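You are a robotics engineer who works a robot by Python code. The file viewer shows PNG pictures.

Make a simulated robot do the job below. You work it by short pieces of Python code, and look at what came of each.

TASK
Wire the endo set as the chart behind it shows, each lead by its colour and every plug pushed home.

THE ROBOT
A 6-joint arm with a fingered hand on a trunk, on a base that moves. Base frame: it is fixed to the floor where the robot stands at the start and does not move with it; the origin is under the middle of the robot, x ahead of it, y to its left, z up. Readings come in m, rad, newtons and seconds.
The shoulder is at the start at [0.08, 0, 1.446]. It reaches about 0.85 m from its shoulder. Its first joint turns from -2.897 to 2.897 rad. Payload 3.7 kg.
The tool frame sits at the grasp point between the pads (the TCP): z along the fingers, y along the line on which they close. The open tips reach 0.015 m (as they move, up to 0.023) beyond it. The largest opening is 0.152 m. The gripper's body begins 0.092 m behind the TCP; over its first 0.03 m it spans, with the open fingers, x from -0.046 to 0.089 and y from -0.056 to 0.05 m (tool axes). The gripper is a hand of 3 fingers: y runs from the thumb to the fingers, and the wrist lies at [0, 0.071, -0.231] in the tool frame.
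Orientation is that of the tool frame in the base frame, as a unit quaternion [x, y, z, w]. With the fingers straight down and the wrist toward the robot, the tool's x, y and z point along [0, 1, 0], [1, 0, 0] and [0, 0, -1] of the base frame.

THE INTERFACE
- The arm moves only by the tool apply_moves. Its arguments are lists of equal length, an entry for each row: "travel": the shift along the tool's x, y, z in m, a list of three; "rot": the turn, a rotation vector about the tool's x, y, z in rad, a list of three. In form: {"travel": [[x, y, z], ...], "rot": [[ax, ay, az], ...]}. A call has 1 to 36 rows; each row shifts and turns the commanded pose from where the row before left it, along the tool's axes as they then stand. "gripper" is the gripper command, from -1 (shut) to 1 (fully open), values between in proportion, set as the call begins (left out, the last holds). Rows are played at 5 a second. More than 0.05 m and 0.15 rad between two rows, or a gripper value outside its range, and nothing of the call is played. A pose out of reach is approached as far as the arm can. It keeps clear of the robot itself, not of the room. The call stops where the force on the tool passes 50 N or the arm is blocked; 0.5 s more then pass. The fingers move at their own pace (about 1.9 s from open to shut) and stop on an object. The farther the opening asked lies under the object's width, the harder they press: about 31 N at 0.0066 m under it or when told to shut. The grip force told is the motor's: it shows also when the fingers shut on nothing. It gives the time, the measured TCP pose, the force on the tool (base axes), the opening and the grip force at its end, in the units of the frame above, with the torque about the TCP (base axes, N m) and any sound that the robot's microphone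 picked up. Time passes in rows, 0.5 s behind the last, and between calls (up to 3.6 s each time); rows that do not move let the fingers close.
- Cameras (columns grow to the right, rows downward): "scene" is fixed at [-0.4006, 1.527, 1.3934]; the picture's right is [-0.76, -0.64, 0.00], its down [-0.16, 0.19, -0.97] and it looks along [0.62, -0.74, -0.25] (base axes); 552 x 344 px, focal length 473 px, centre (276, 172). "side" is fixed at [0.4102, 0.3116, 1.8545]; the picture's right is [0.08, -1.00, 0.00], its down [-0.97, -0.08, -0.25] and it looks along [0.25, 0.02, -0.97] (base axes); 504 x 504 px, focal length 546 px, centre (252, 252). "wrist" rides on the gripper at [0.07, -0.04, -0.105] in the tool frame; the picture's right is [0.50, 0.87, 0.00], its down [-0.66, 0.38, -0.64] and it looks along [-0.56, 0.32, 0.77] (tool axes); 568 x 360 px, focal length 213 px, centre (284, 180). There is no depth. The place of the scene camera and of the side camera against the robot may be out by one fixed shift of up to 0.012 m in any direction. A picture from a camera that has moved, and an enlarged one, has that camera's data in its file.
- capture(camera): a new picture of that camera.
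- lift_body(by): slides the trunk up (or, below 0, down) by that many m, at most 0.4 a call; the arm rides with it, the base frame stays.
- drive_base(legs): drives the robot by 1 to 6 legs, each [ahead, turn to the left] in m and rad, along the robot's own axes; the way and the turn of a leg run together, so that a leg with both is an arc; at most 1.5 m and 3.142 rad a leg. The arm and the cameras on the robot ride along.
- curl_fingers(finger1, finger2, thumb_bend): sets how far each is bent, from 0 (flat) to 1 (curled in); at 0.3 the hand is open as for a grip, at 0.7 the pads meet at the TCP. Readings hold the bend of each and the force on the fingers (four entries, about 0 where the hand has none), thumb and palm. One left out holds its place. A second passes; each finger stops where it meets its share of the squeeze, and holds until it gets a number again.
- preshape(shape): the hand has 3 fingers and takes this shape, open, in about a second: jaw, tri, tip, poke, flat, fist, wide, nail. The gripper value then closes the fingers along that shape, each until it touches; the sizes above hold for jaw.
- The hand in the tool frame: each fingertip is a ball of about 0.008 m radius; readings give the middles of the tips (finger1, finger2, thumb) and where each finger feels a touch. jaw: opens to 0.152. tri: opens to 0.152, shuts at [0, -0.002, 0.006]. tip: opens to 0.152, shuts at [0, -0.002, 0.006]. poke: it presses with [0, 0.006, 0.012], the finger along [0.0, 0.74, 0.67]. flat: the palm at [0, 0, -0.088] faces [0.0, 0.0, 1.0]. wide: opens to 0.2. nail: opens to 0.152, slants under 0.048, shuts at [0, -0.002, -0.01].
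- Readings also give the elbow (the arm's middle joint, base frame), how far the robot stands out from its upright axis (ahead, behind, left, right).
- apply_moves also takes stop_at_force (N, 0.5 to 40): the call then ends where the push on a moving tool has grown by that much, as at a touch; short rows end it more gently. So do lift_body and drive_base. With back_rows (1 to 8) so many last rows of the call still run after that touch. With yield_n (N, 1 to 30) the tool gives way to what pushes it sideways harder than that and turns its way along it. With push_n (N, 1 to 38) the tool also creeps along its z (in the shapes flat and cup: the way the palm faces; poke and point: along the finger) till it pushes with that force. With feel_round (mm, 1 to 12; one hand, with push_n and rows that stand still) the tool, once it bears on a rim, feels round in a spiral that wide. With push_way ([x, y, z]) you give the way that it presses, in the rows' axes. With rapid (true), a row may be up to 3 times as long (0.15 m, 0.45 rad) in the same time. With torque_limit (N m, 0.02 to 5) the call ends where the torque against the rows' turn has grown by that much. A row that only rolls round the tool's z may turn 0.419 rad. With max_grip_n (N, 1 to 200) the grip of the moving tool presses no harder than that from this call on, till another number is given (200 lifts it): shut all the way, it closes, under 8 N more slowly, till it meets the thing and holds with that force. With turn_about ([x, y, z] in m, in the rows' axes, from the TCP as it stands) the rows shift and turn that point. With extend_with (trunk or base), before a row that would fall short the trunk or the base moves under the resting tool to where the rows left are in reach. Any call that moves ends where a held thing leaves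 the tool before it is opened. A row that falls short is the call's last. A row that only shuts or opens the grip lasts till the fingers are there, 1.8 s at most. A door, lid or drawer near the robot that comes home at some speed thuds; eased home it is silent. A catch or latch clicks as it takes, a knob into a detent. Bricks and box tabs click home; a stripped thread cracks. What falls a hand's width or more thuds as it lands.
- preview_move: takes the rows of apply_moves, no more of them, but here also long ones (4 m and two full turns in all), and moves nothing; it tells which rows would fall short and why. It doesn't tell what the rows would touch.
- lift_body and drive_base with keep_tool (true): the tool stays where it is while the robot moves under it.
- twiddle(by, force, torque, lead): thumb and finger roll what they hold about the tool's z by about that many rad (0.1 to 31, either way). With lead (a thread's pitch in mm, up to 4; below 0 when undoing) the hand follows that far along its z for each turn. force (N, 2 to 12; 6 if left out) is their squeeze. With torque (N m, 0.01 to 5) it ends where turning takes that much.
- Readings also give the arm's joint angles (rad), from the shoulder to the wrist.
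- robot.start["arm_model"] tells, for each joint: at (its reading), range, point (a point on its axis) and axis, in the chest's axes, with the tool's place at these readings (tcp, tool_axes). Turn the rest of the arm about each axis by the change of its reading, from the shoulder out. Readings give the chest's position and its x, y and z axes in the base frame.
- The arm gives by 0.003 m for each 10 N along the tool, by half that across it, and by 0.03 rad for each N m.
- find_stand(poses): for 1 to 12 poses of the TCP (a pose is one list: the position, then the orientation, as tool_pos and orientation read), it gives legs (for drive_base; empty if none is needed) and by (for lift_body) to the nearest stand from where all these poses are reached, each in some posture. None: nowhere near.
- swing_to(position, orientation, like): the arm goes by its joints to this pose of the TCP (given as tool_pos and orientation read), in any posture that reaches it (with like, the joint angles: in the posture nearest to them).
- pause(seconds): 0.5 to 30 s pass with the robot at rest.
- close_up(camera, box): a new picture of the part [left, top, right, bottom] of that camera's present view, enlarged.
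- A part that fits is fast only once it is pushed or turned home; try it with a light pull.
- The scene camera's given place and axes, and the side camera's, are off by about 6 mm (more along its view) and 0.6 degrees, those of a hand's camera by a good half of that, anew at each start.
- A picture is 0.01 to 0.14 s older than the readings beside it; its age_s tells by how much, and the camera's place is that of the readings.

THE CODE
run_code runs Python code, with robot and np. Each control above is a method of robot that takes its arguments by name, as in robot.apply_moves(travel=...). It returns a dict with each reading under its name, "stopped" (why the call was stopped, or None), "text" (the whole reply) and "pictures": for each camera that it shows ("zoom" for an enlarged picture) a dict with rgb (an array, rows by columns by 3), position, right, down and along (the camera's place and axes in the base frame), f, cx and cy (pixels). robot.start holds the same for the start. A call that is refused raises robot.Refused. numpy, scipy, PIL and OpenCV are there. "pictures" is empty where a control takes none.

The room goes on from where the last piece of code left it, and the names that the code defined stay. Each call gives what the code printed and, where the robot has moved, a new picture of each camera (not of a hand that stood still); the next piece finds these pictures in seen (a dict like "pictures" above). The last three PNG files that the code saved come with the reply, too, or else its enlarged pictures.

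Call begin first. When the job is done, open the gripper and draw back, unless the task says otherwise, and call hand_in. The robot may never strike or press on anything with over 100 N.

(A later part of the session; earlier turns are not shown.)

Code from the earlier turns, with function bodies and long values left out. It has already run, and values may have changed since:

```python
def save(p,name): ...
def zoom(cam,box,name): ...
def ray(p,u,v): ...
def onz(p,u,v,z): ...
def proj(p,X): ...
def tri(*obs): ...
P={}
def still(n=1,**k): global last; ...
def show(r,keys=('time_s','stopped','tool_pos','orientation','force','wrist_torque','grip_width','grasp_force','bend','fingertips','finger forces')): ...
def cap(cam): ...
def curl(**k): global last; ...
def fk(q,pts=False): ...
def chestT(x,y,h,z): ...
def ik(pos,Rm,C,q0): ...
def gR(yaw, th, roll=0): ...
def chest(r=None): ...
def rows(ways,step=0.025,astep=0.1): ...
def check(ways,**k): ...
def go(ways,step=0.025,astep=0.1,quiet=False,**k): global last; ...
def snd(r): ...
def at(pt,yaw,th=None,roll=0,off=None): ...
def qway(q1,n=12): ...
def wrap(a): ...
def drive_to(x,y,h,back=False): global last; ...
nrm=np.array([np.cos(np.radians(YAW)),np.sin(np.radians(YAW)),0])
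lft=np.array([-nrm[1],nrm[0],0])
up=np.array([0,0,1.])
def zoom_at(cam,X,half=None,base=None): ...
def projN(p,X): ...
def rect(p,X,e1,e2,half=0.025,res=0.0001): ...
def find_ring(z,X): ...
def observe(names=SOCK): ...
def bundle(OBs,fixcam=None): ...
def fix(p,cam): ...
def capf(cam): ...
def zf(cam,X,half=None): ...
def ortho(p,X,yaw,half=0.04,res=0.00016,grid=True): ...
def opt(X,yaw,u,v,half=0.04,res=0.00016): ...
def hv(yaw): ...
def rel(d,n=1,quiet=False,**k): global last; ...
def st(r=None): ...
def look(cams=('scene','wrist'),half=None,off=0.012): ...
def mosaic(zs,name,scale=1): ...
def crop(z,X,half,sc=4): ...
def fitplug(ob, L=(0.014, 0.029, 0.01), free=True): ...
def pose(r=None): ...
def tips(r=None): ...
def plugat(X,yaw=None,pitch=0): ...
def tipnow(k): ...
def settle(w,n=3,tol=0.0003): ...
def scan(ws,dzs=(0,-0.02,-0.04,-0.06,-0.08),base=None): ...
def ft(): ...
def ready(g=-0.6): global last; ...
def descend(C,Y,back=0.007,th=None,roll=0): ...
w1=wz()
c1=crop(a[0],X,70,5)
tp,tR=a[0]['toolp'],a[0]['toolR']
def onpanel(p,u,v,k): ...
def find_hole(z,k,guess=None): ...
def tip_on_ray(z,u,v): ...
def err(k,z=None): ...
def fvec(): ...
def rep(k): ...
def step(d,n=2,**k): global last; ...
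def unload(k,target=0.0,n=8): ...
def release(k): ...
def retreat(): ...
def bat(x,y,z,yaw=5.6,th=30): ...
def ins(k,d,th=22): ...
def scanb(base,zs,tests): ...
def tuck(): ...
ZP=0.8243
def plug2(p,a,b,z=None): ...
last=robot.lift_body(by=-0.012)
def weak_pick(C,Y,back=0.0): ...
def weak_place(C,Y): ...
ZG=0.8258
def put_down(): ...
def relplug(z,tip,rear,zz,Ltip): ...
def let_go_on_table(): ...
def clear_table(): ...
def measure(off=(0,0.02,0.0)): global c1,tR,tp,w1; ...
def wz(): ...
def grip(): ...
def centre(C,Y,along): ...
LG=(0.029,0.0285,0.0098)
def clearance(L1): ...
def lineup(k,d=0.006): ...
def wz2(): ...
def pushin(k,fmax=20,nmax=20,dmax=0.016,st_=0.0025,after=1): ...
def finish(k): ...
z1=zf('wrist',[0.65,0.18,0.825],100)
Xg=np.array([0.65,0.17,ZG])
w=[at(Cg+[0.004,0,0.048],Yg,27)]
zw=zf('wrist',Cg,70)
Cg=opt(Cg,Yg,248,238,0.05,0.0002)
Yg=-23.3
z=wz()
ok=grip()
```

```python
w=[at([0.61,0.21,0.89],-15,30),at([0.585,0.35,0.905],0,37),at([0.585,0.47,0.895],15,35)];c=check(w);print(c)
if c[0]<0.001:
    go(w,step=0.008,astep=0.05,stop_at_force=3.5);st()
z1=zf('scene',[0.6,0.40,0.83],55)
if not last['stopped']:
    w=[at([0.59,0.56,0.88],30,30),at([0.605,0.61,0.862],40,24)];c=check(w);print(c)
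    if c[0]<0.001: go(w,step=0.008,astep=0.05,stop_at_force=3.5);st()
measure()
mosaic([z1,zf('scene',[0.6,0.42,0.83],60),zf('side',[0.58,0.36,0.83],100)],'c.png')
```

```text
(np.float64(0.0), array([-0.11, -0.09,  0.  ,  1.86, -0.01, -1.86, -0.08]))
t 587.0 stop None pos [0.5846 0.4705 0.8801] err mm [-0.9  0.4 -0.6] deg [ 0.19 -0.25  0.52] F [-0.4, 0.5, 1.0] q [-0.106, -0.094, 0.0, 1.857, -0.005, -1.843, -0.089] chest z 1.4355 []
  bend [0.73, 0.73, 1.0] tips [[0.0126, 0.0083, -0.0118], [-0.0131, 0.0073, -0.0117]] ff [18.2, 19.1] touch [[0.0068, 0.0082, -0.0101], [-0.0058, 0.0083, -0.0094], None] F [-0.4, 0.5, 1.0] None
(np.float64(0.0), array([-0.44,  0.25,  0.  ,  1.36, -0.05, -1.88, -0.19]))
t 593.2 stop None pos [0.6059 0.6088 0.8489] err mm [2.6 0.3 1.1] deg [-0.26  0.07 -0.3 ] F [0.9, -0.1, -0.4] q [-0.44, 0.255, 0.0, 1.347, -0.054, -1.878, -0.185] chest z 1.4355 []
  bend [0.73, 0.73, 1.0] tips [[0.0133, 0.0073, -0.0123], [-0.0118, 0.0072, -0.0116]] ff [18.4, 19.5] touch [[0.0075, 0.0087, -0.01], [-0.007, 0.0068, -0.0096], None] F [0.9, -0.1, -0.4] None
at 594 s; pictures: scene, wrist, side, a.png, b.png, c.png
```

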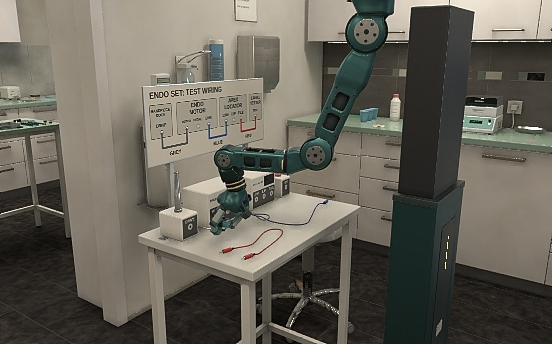

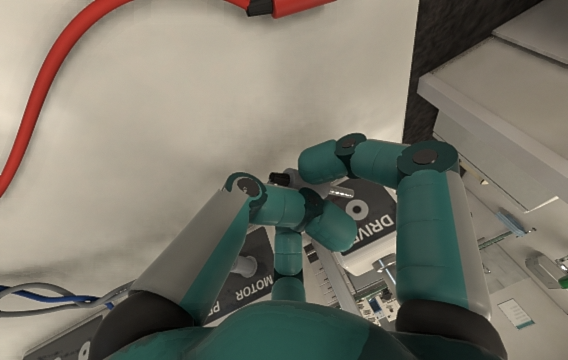

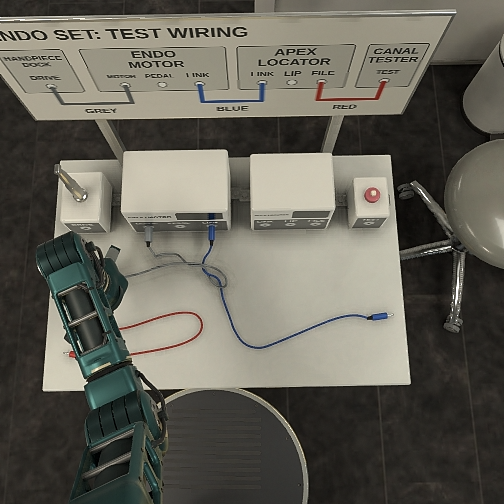

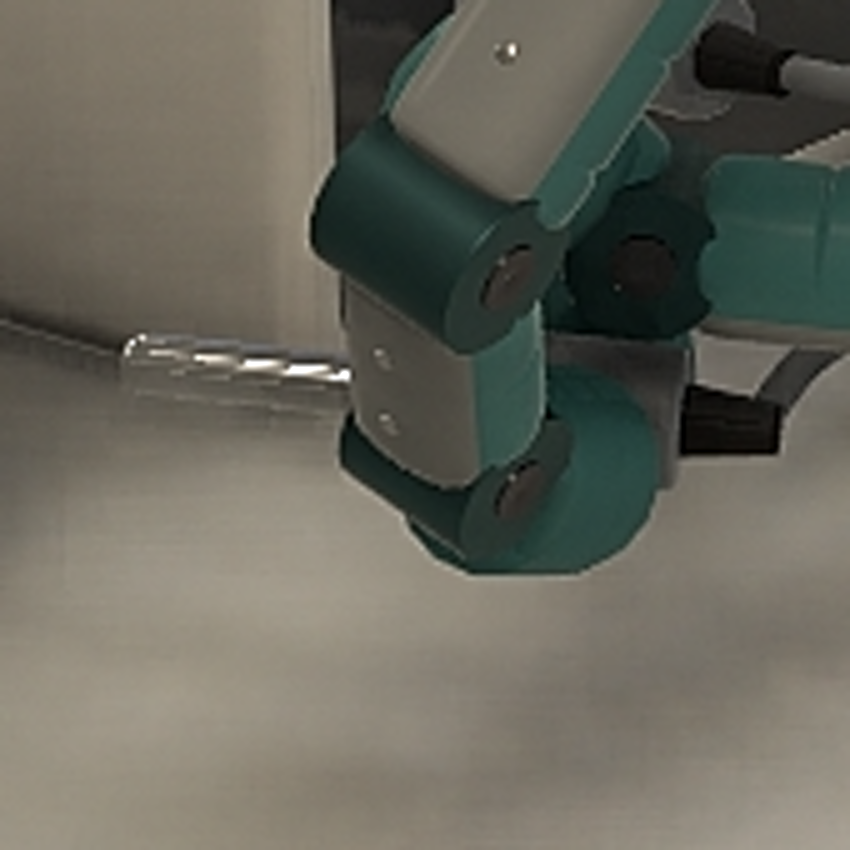

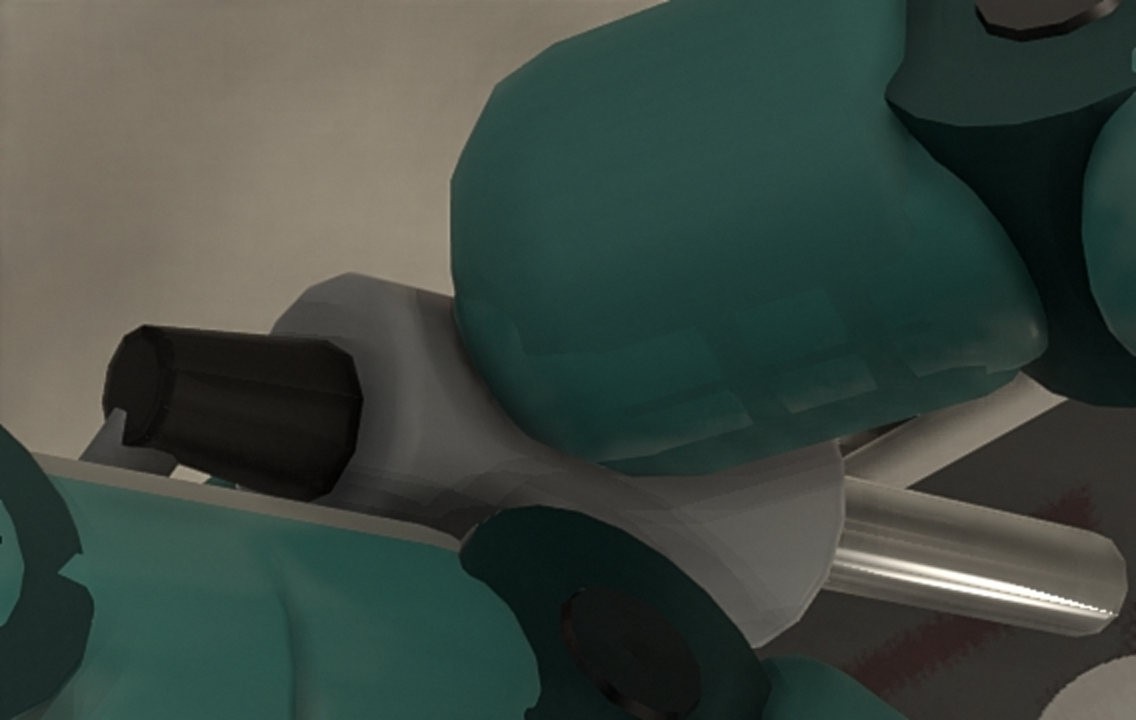

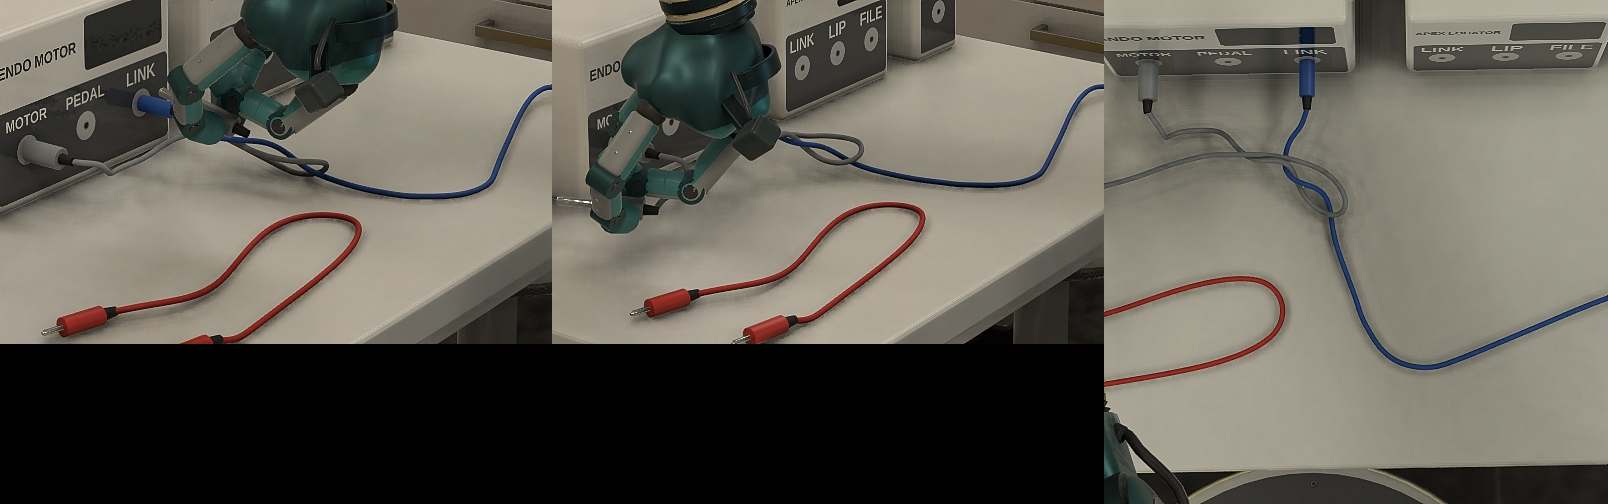

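```python
ob=[(c1,tp,tR,0,122,362,5e-4),(c1,tp,tR,2,683,416,6e-4),(c1,tp,tR,3,781,426,5e-4),(w1,tp,tR,0,560,294,4e-4),(w1,tp,tR,3,67.5,193,3e-4),(w1,tp,tR,2,161,210,5e-4)]
TIP,DIR=fitplug(ob,LG);clearance(0.029)
K='DRIVE'
if lineup(K,0.007):
    w3=wz2();mosaic([w3],'b.png',2);e,s=err(K,w3);print(proj(w3,w3['toolp']+w3['toolR']@TIP)*2)
    mosaic([zf('scene',P[K]+[0,0,0.1],70)],'a.png',1.5)
```

```text
tip [0.0025 0.0511 0.005 ] yaw_left 0.2 theta_level 18.1 L [0.0289 0.0284 0.01  ] sd [0.551  0.4256 0.529 ] [0.6966 0.5841]
res [-0.1 -0.2 -0.1  0.   0.  -0.1 -0.  -0.2  0.1 -0.2 -0.2  0.3 -0.1 -0.1
  0.1]
body front 21.1 hinge ~ 21.6 thumb 24.7
(np.float64(0.0), array([-0.44,  0.72,  0.  ,  0.53,  0.15, -1.61,  0.4 ]))
t 596.8 stop None pos [0.6173 0.6381 0.8448] err mm [-2.5 -0.7 -1.2] deg [0.19 0.08 0.38] F [0.8, -0.8, -0.2] q [-0.496, 0.431, 0.0, 1.065, 0.178, -1.833, 0.489] chest z 1.4355 []
  bend [0.73, 0.73, 1.0] tips [[0.0133, 0.0073, -0.0123], [-0.0118, 0.0072, -0.0116]] ff [18.2, 19.1] touch [[0.0071, 0.0082, -0.0105], [-0.0062, 0.007, -0.0099], None] F [0.8, -0.8, -0.2] None
t 598.5 stop None pos [0.6388 0.6399 0.846 ] err mm [ 1.2 -0.7 -0. ] deg [-0.11 -0.37 -0.1 ] F [-0.5, 0.2, 0.0] q [-0.48, 0.503, 0.0, 0.942, 0.166, -1.782, 0.471] chest z 1.4355 []
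(array([-6.1598, -0.6256,  0.3542]), array([-0.099 ,  0.3559]))
hole-P [ 0.  -0.1  1. ] score 0.83 tip err (depth,left,up) [-6.16 -0.47 -0.7 ]
[760.8924 407.4512]
at 599 s; pictures: scene, wrist, side, b.png, a.png
```

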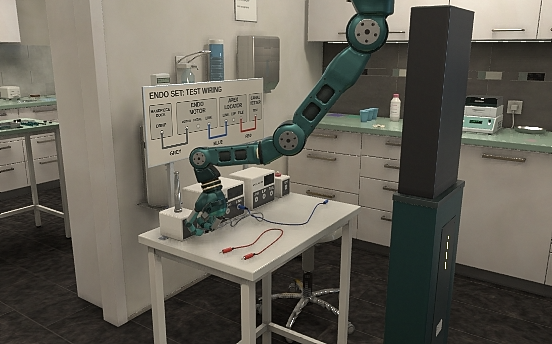

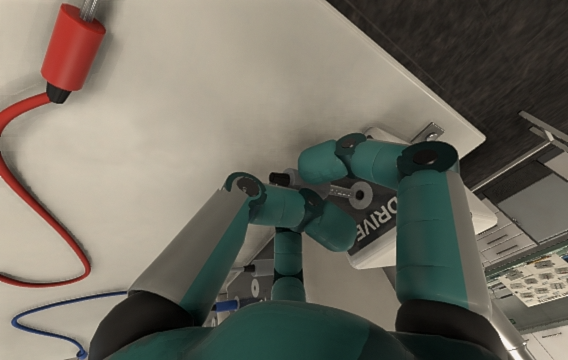

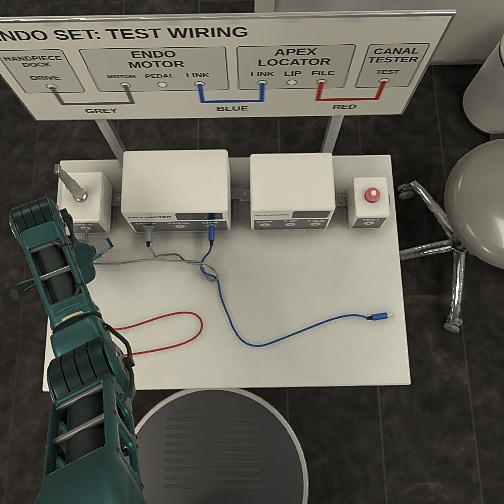

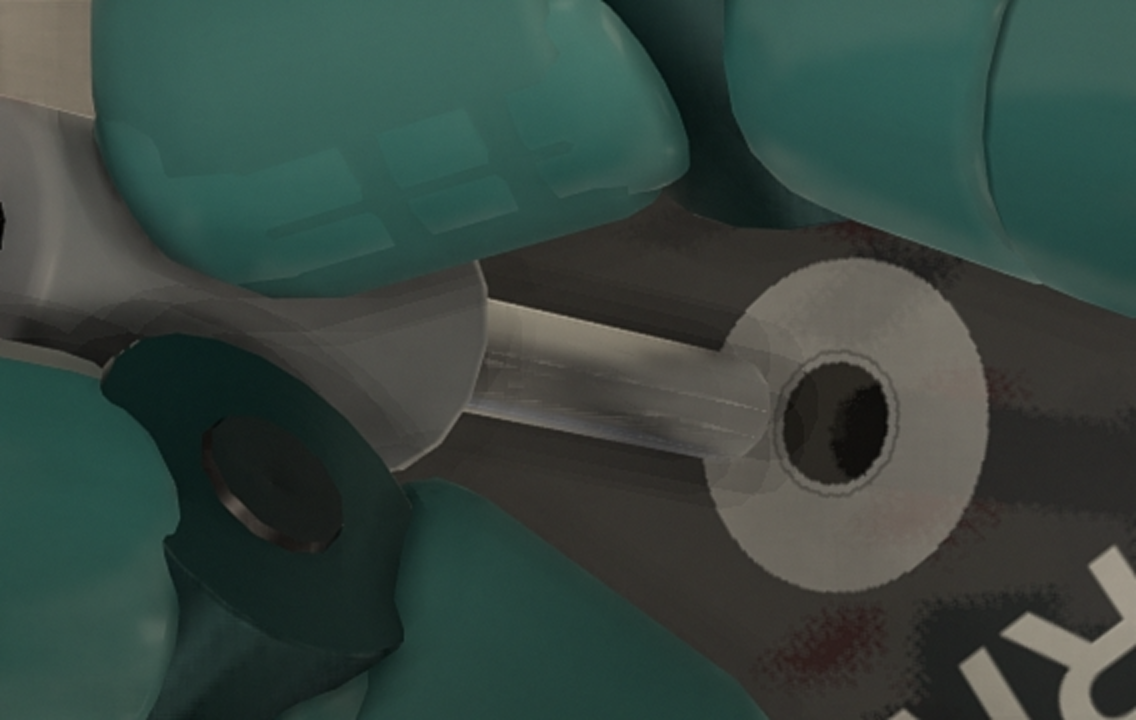

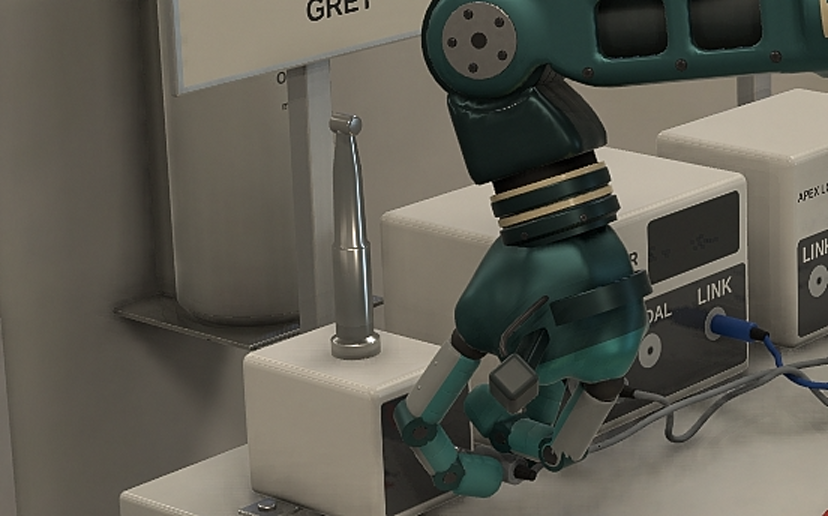

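```python
last=robot.lift_body(by=-0.02,keep_tool=True);still(2);print(last['joint angles'],last['chest position'])
def trim(k,zfun,bias=0.0003,n=4):
    for i in range(n):
        e,s=err(k,zfun());lat=e-nrm*(e@nrm)-up*bias
        if s<0.7: print('hole not seen');return False
        if np.linalg.norm(lat)<0.0006: return True
        step(-lat*0.7)
    e,s=err(k,zfun());return np.linalg.norm(e-nrm*(e@nrm))<0.0012
if trim(K,wz2):
    d=tipnow(K)[0][0]/1000
    rel(nrm*(0.005-d),n=11,stop_at_force=4);still(2);e=rep(K)
mosaic([wz2()],'a.png',2)
```

```text
[-0.48, 0.485, 0.0, 1.045, 0.169, -1.868, 0.487] [0.1702, 0.3964, 1.4177]
hole-P [ 0.  -0.1  1.2] score 0.83 tip err (depth,left,up) [-6.41 -0.61 -0.78]
hole-P [ 0.1 -0.5  1.5] score 0.83 tip err (depth,left,up) [-5.52 -0.55  0.11]
t 603.8 None [0.6475, 0.6414, 0.8451] F [0.6, 0.5, -0.3] ff [18.8, 18.7] []
t 604.3 tip [3.  0.5 1. ] F [-0.1 -0.2  0. ] ff [18.7, 18.7, 0.1] None []
at 604 s; pictures: scene, wrist, side, a.png
```

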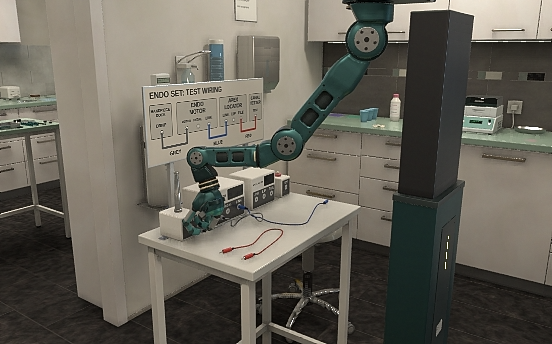

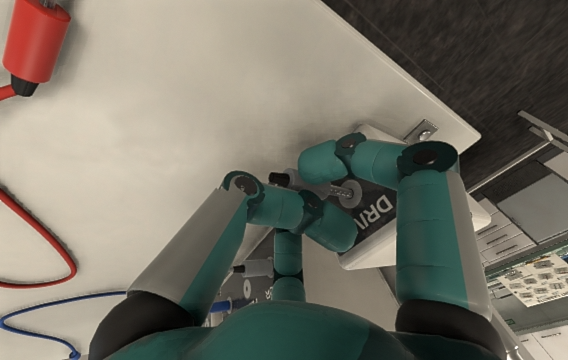

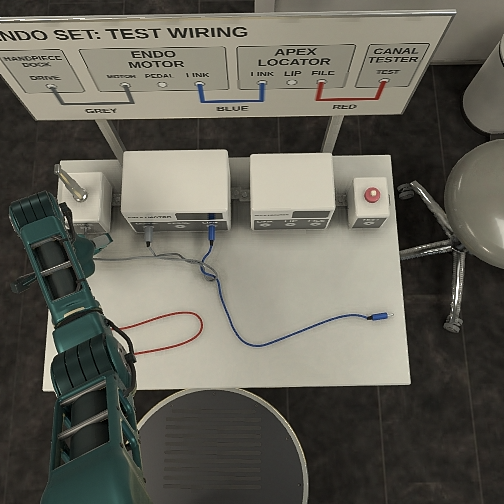

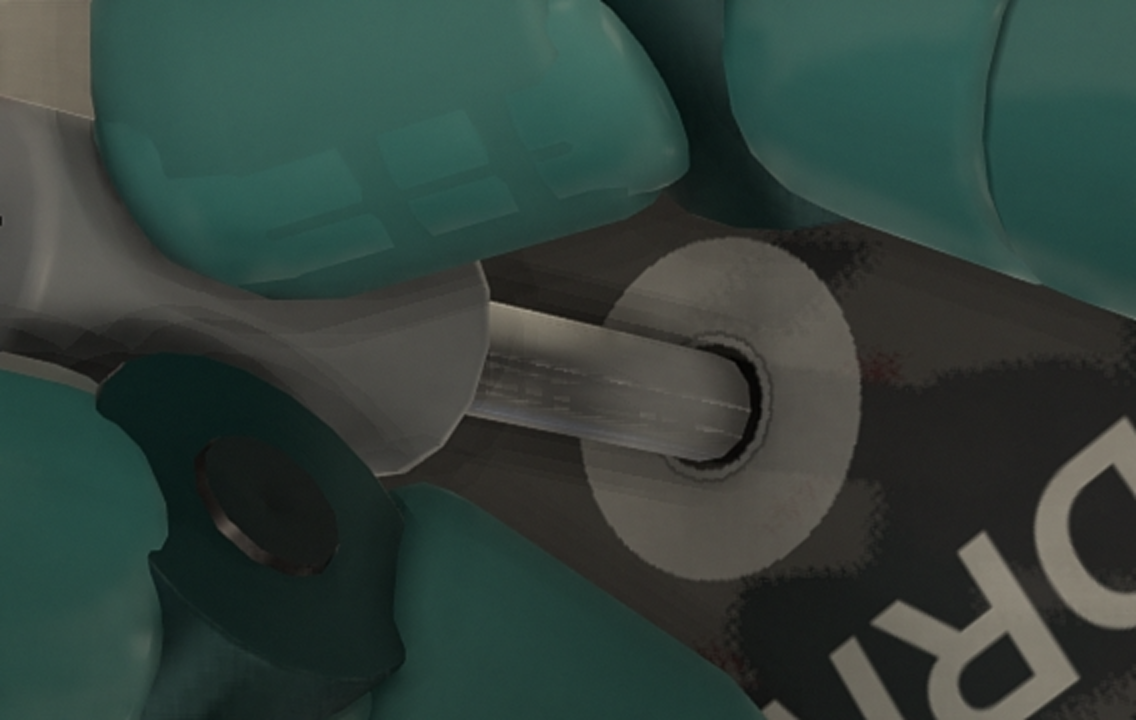

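```python
ok=pushin(K,fmax=24,nmax=22,dmax=0.034);print(ok,last['finger forces'])
mosaic([wz()],'a.png',2);mosaic([zf('scene',P[K]+[0,0,0.1],70)],'b.png',1.5)
```

```text
t 605.2 tip [ 5.   0.  -0.6] F [-0.4  0.1  0.1] ff [18.9, 18.4, 0.0] None []
t 606.1 tip [ 8.3  0.5 -0.2] F [-0.4  0.2 -0.2] ff [19.2, 19.0, 0.0] None []
t 607.0 tip [9.7 0.4 0.4] F [-2.1  1.2 -0.2] ff [20.3, 19.6, 0.0] None []
t 608.0 tip [11.   1.1 -0.9] F [-4.7  0.1 -0.2] ff [21.3, 20.6, 0.0] None []
t 608.8 tip [14.7 -0.2  1.2] F [-2.9  0.6 -0.4] ff [21.2, 20.0, 0.1] None []
t 609.7 tip [17.5 -0.2  0.1] F [-4.2  0.5 -0.6] ff [21.4, 20.3, 0.0] None []
t 610.6 tip [18.2 -0.4 -0. ] F [-6.1  0.1 -0.3] ff [21.8, 21.1, 0.0] None []
t 611.5 tip [19.9  0.4 -2. ] F [-9.8 -0.5 -0.3] ff [23.2, 23.3, 0.0] None []
t 612.4 tip [19.4  0.1 -0.2] F [-11.    0.6  -0.4] ff [24.2, 23.6, 0.0] None []
t 613.3 tip [22.9  0.7 -0.7] F [-9.4 -0.2 -0.5] ff [23.5, 23.7, 0.0] None []
t 614.6 tip [26.9  0.5 -0.6] F [-9.8 -0.2 -1. ] ff [23.6, 23.5, 0.0] None []
t 615.9 tip [27.6  0.8  0.4] F [-11.9  -0.5  -0.6] ff [26.3, 24.0, 0.0] None []
t 616.8 tip [28.5 -0.2 -0. ] F [-13.8   0.4  -0.4] ff [28.2, 24.9, 0.0] None ['heard: snap']
t 617.7 tip [28.7 -0.1  0. ] F [-18.1   0.5   1. ] ff [31.3, 27.6, 0.1] None []
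  bend [0.73, 0.73, 1.0] tips [[0.013, 0.0076, -0.0134], [-0.0116, 0.0074, -0.0131]] ff [31.3, 27.6] touch [[0.007, 0.0072, -0.0112], [-0.0075, 0.0072, -0.0114], None] F [-18.06, -1.28, 1.01] None
True [31.3, 27.6, 0.1, 0.0, 0.1, 0.1]
at 618 s; pictures: scene, wrist, side, a.png, b.png
```

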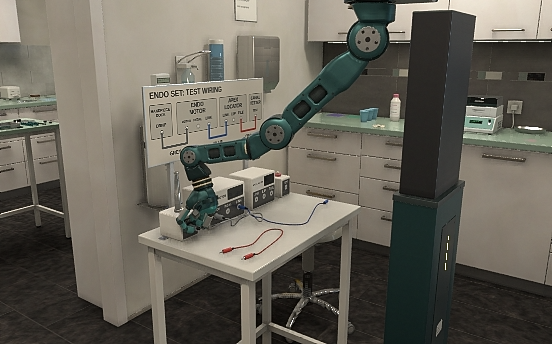

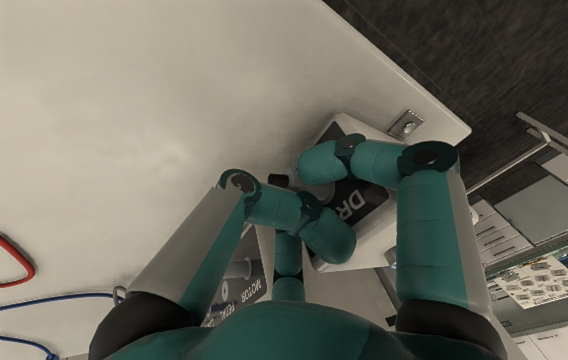

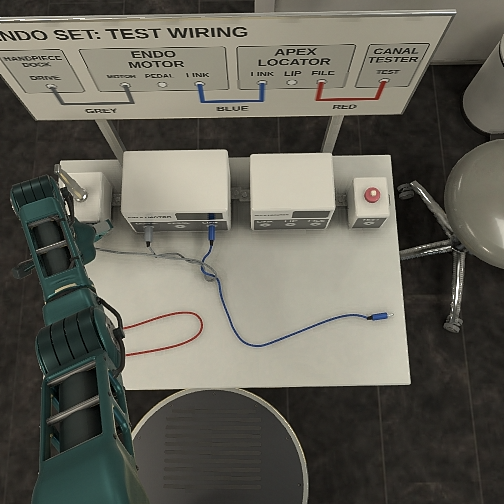

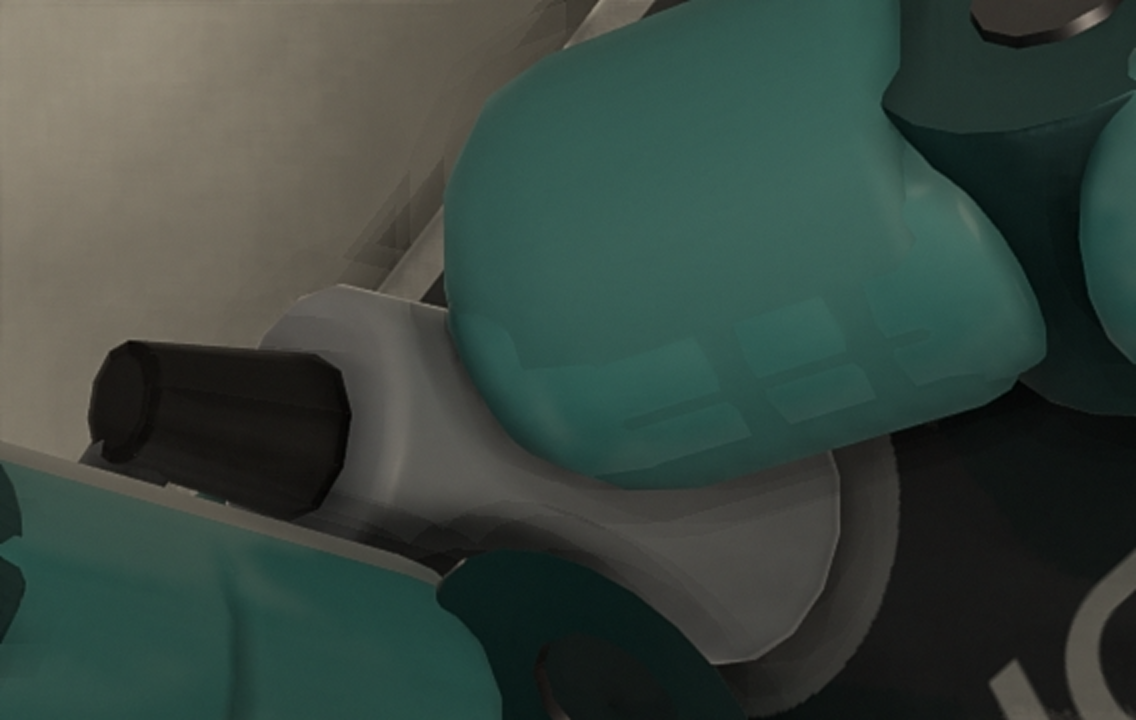

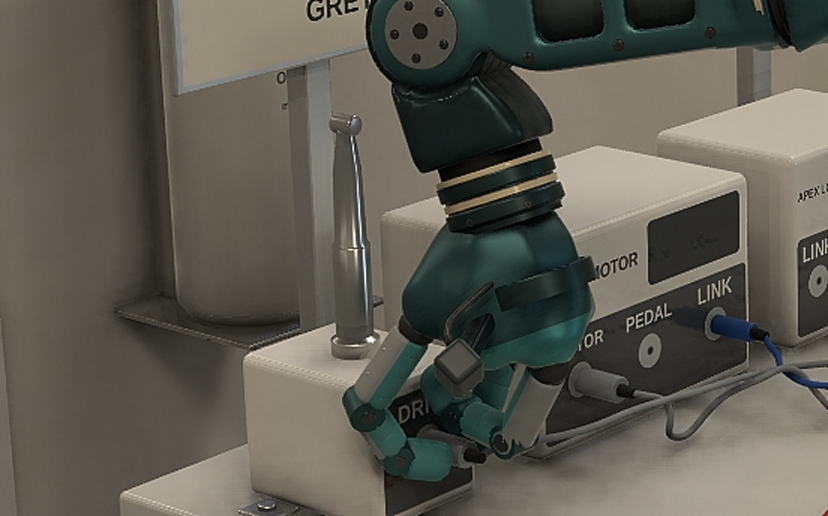

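```python
def unload(k,target=0.0,n=6,tol=1.5):
    for i in range(n):
        F=fvec()
        if abs(F[0]-target)<tol and abs(F[1])<2.5 and abs(F[2])<2.5: break
        step(nrm*np.clip((F[0]-target)*0.0003,-0.004,0.002)+lft*np.clip(F[1]*0.0002,-0.001,0.001)+up*np.clip(F[2]*0.0002,-0.001,0.001));rep(k)
def finish(k):
    unload(k);print('pull');unload(k,3.5,4,1.0);print('relax');unload(k,1.0,3)
    still(1,max_grip_n=3);curl(finger1=0.55,finger2=0.55);st()
    still(2);st()
    if max(last['finger forces'][:2])>4: print('still pressing');return False
    for i in range(3):
        rel(-nrm*0.003+up*0.001*i,n=2,stop_at_force=7,quiet=True);st()
        if last['stopped'] and 'left the tool' not in last['stopped']: return False
    rel(-nrm*0.006+up*0.032,n=5,stop_at_force=5);st()
    return not last['stopped']
ok=finish(K)
if ok:
    w=[at([0.64,0.62,0.91],5,33)];print(check(w));go(w)
    last=robot.lift_body(by=0.022);print(last['chest position'])
    w=[at([0.61,0.40,0.925],-10,40),at([0.585,0.15,0.90],-70,28)];print(check(w));go(w)
    ready()
z=zf('scene',P[K]);mosaic([crop(z,P[K]-nrm*0.015,100,3),zf('side',P[K]-nrm*0.01)],'b.png');mosaic([zf('side',[0.6,0.5,0.82],110),zf('scene',[0.6,0.45,0.82],60)],'a.png',1.4)
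```

```text
t 618.6 tip [28.7 -0.1  0.1] F [-11.4  -0.5   0.6] ff [28.3, 24.5, 0.0] None []
t 619.5 tip [28.5 -0.2  0.2] F [-6.6  0.2 -1.2] ff [25.9, 22.2, 0.0] None []
t 620.4 tip [28.4 -0.3  0.5] F [-2.6  1.  -0.5] ff [23.5, 20.6, 0.0] None []
t 621.3 tip [28.4 -0.4  0.4] F [-2.5  1.2 -0.9] ff [23.5, 20.6, 0.1] None []
t 622.2 tip [27.   0.7  0.5] F [-1.3  0.2 -0.6] ff [22.7, 20.6, 0.0] None []
pull
t 623.1 tip [26.8  0.9  0.4] F [ 2.3 -0.4 -0.3] ff [20.1, 19.6, 0.0] None []
t 624.0 tip [26.5  0.3  0.8] F [ 2.6 -1.2  0.1] ff [19.9, 19.7, 0.0] None []
relax
t 624.9 tip [26.5  0.5  0.3] F [ 2.4 -0.6 -0.1] ff [19.3, 19.4, 0.1] None []
  bend [0.69, 0.68, 1.0] tips [[0.0179, 0.01, -0.0095], [-0.0197, 0.011, -0.0077]] ff [1.3, 0.5] touch [[0.0367, 0.0301, -0.0125], [-0.0373, 0.0316, -0.0125], None] F [0.23, -0.08, 0.42] None
  bend [0.68, 0.66, 1.0] tips [[0.0185, 0.0111, -0.0078], [-0.021, 0.0116, -0.0075]] ff [1.8, 1.1] touch [[0.0371, 0.0304, -0.0117], [-0.0379, 0.031, -0.0119], None] F [-2.8, -0.45, 0.15] None
  bend [0.65, 0.64, 1.0] tips [[0.0217, 0.0123, -0.0057], [-0.0226, 0.0136, -0.0039]] ff [0.6, 0.0] touch [[0.0379, 0.0313, -0.0126], None, None] F [-1.0, -0.5, -0.6] stopped in row 2: the held thing left the tool; the commanded pose is now the measured one
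  bend [0.64, 0.62, 1.0] tips [[0.0215, 0.0131, -0.0049], [-0.0242, 0.0136, -0.0036]] ff [0.0, 0.0] touch None F [0.7, -0.3, 0.1] None
  bend [0.64, 0.63, 1.0] tips [[0.0219, 0.013, -0.0024], [-0.0226, 0.0131, -0.0011]] ff [0.0, 0.1] touch None F [0.7, -0.1, 0.2] None
t 632.2 None [0.6551, 0.6427, 0.8818] F [-0.4, 0.2, 0.6] ff [0.0, 0.0] []
  bend [0.6, 0.6, 1.0] tips [[0.0255, 0.0151, 0.0009], [-0.0255, 0.0143, 0.0018]] ff [0.0, 0.0] touch None F [-0.4, 0.2, 0.6] None
(np.float64(0.0), array([-0.5 ,  0.27,  0.  ,  1.55,  0.06, -1.92,  0.51]))
t 633.3 stop None pos [0.6401 0.6171 0.8967] err mm [ 0.1 -2.9  1. ] deg [ 0.08  0.03 -0.09] F [0.0, 0.2, 0.4] q [-0.499, 0.267, 0.0, 1.555, 0.061, -1.929, 0.506] chest z 1.4174 []
[0.1693, 0.3982, 1.4365]
(np.float64(0.0), array([ 0.66,  0.25,  0.  ,  1.48,  0.13, -1.9 ,  0.67]))
t 638.8 stop None pos [0.5826 0.1494 0.8901] err mm [-2.  -1.7  4.4] deg [ 0.23 -0.22  0.04] F [-0.1, 0.4, -0.6] q [0.66, 0.244, 0.0, 1.506, 0.136, -1.913, 0.674] chest z 1.4355 []
644.4 [0.68, 0.67, 1.0] [[0.0207, 0.012, -0.0099], [-0.0212, 0.0123, -0.01]] [0.0, 0.0]
at 644 s; pictures: scene, wrist, side, b.png, a.png
```

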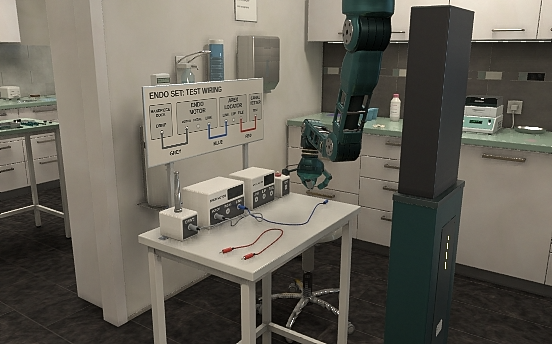

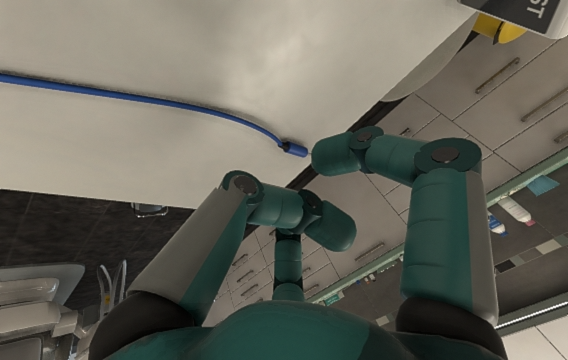

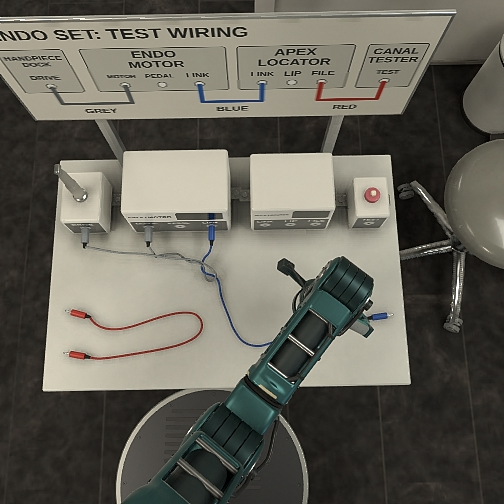

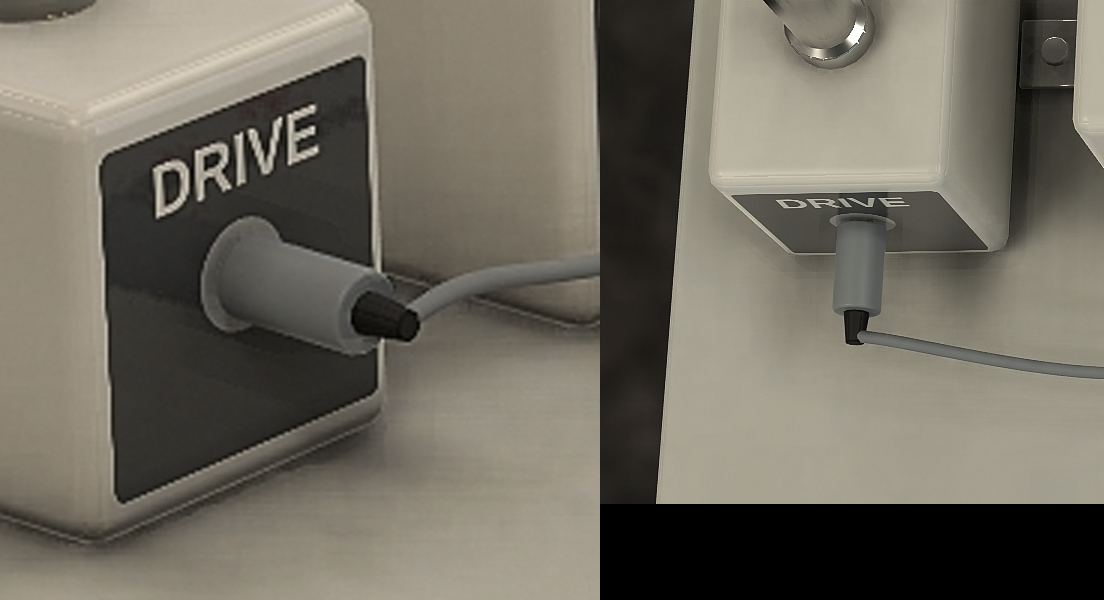

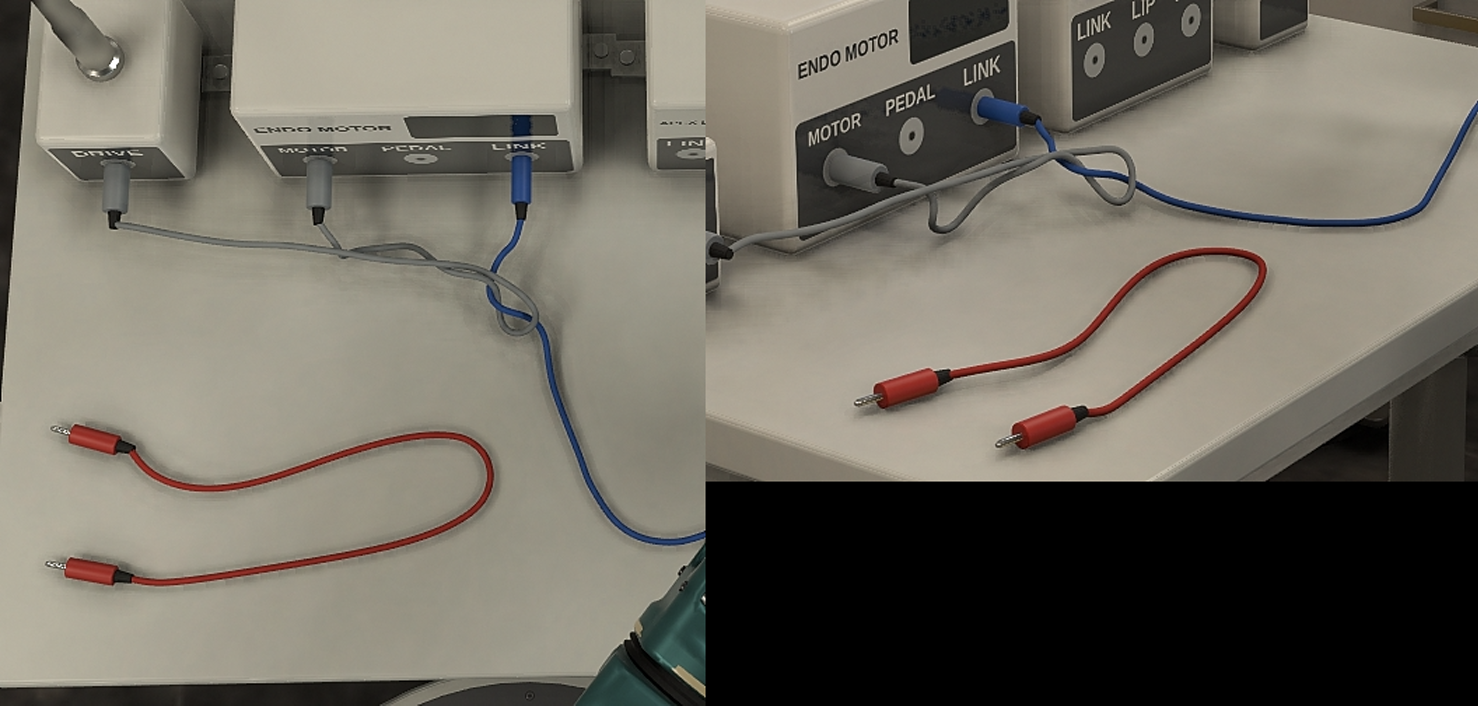

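```python
b=capf('wrist');Cb=onz(b,297,150,ZP);Yb=-82;print(Cb)
w=[at(Cb+[0,-0.002,0.048],Yb,26)];print(check(w));go(w);still(2)
zw=zf('wrist',Cb,70);mosaic([ortho(zw,Cb,Yb,half=0.05,res=0.0002)],'a.png')
```

```text
[0.577  0.0793 0.8243]
(np.float64(0.0), array([ 0.8 ,  0.42,  0.  ,  1.12,  0.16, -1.73,  0.71]))
t 645.7 stop None pos [0.5761 0.0787 0.8608] err mm [-0.7 -0.3  2.8] deg [-0.04  0.13 -0.13] F [0.6, 0.0, -0.3] q [0.798, 0.421, 0.0, 1.131, 0.157, -1.733, 0.724] chest z 1.4362 []
at 646 s; pictures: scene, wrist, side, a.png
```

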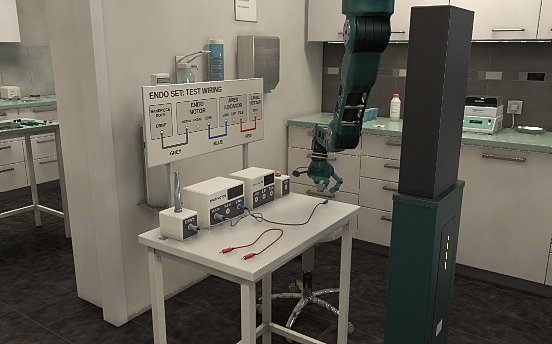

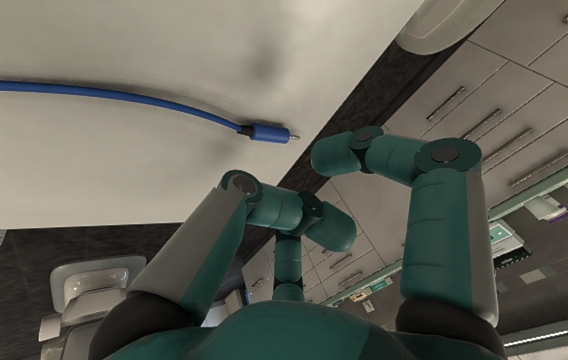

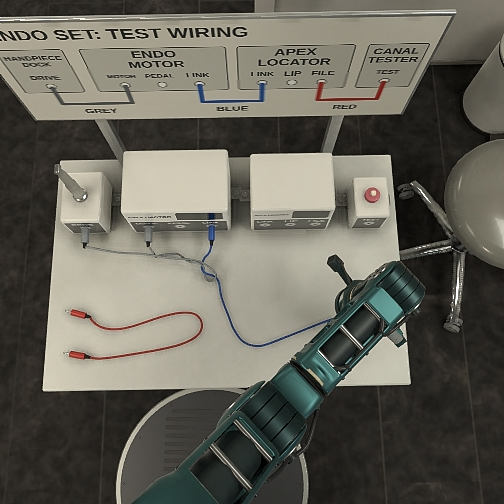

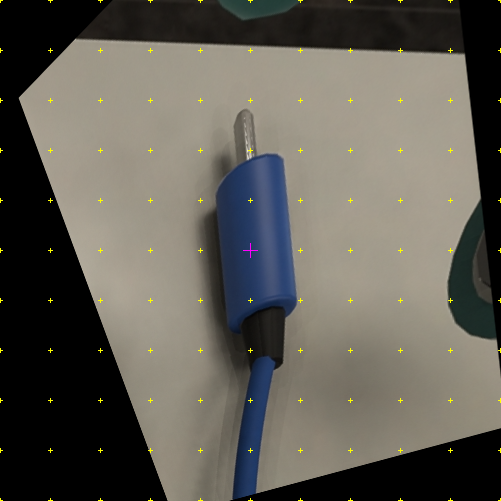

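```python
Cb=opt(Cb,Yb,256,242,0.05,0.0002);Yb=-77
descend(Cb,Yb,back=0.0085,th=24);clear_table();centre(Cb,Yb,-0.004);clear_table()
z=wz();ok=grip()
if ok:
    rel([0,0,0.02],n=4);st()
    w=[at([0.61,0.17,0.868],-35,25),at([0.645,0.25,0.865],5,24),at([0.655,0.275,0.862],42,24)];c=check(w);print(c)
    if c[0]<0.001: go(w,step=0.008,astep=0.06,stop_at_force=3.5);st();measure((0,0.012,-0.004))
else: mosaic([z,wz()],'a.png',1.4)
```

```text
t 647.2 stop None pos [0.5733 0.0897 0.831 ] err mm [-0.4  1.7 -2.9] deg [-0.04  0.02 -0.16] F [0.4, -0.3, 0.0] q [0.801, 0.424, 0.0, 1.014, 0.161, -1.665, 0.62] chest z 1.4362 []
t 651.6 stop stopped in row 15: the force on the tool changed by as much as was asked; the commanded pose now lies on the row's line, as far along as the tool got pos [0.5728 0.0882 0.8161] err mm [-0.8  0.2  5.2] deg [-0.03  0.07  0.31] F [-0.1, -0.6, 1.3] q [0.805, 0.449, 0.0, 0.915, 0.157, -1.592, 0.597] chest z 1.4358 []
  bend [0.68, 0.67, 1.0] tips [[0.0207, 0.012, -0.0099], [-0.0212, 0.0123, -0.01]] ff [0.8, 0.0] touch [[0.0183, 0.0051, -0.0027], None, None] F [-0.2, -0.33, 0.93] None
[[0.5945 0.0864 0.8301]
 [0.5538 0.0765 0.8303]
 [0.5748 0.0778 0.8649]]
  bend [0.68, 0.67, 1.0] tips [[0.0207, 0.012, -0.0099], [-0.0212, 0.0123, -0.01]] ff [0.0, 0.0] touch None F [0.1, 0.13, 0.02] None
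along -0.0045 left 0.0014
along -0.0061 left -0.0008
  bend [0.68, 0.67, 0.99] tips [[0.0207, 0.012, -0.0099], [-0.0212, 0.0123, -0.01]] ff [0.0, 0.0] touch None F [-0.2, -0.03, -0.38] None
  bend [0.74, 0.74, 1.0] tips [[0.0106, 0.0059, -0.0129], [-0.0113, 0.0072, -0.0132]] ff [20.0, 18.7] touch [[0.0049, 0.0068, -0.0089], [-0.0052, 0.0072, -0.0095], None] F [-0.01, -0.4, 0.1] None
  bend [0.74, 0.74, 1.0] tips [[0.0106, 0.0059, -0.0129], [-0.0103, 0.0057, -0.0135]] ff [21.0, 19.7] touch [[0.0046, 0.0073, -0.0102], [-0.0051, 0.0074, -0.011], None] F [-0.7, -0.6, -0.1] None
t 658.7 None [0.5752, 0.0872, 0.8464] F [-0.6, 0.2, 0.2] ff [21.3, 19.6] []
  bend [0.74, 0.74, 1.0] tips [[0.0106, 0.0059, -0.0129], [-0.0103, 0.0057, -0.0135]] ff [21.3, 19.6] touch [[0.0044, 0.0074, -0.0096], [-0.0043, 0.007, -0.0101], None] F [-0.6, 0.2, 0.2] None
(np.float64(0.0), array([ 0.45,  0.34,  0.  ,  1.21, -0.25, -1.68, -1.12]))
t 668.4 stop None pos [0.6545 0.2759 0.846 ] err mm [ 1.1  2.4 -1.9] deg [ 0.31  0.48 -0.28] F [-1.1, 0.6, 0.0] q [0.443, 0.356, 0.0, 1.185, -0.246, -1.676, -1.105] chest z 1.4358 []
  bend [0.74, 0.74, 1.0] tips [[0.0106, 0.0059, -0.0129], [-0.0103, 0.0057, -0.0135]] ff [21.5, 20.0] touch [[0.0042, 0.0062, -0.0097], [-0.0051, 0.0064, -0.0094], None] F [-1.1, 0.6, 0.0] None
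at 669 s; pictures: scene, wrist, side, a.png, b.png
```

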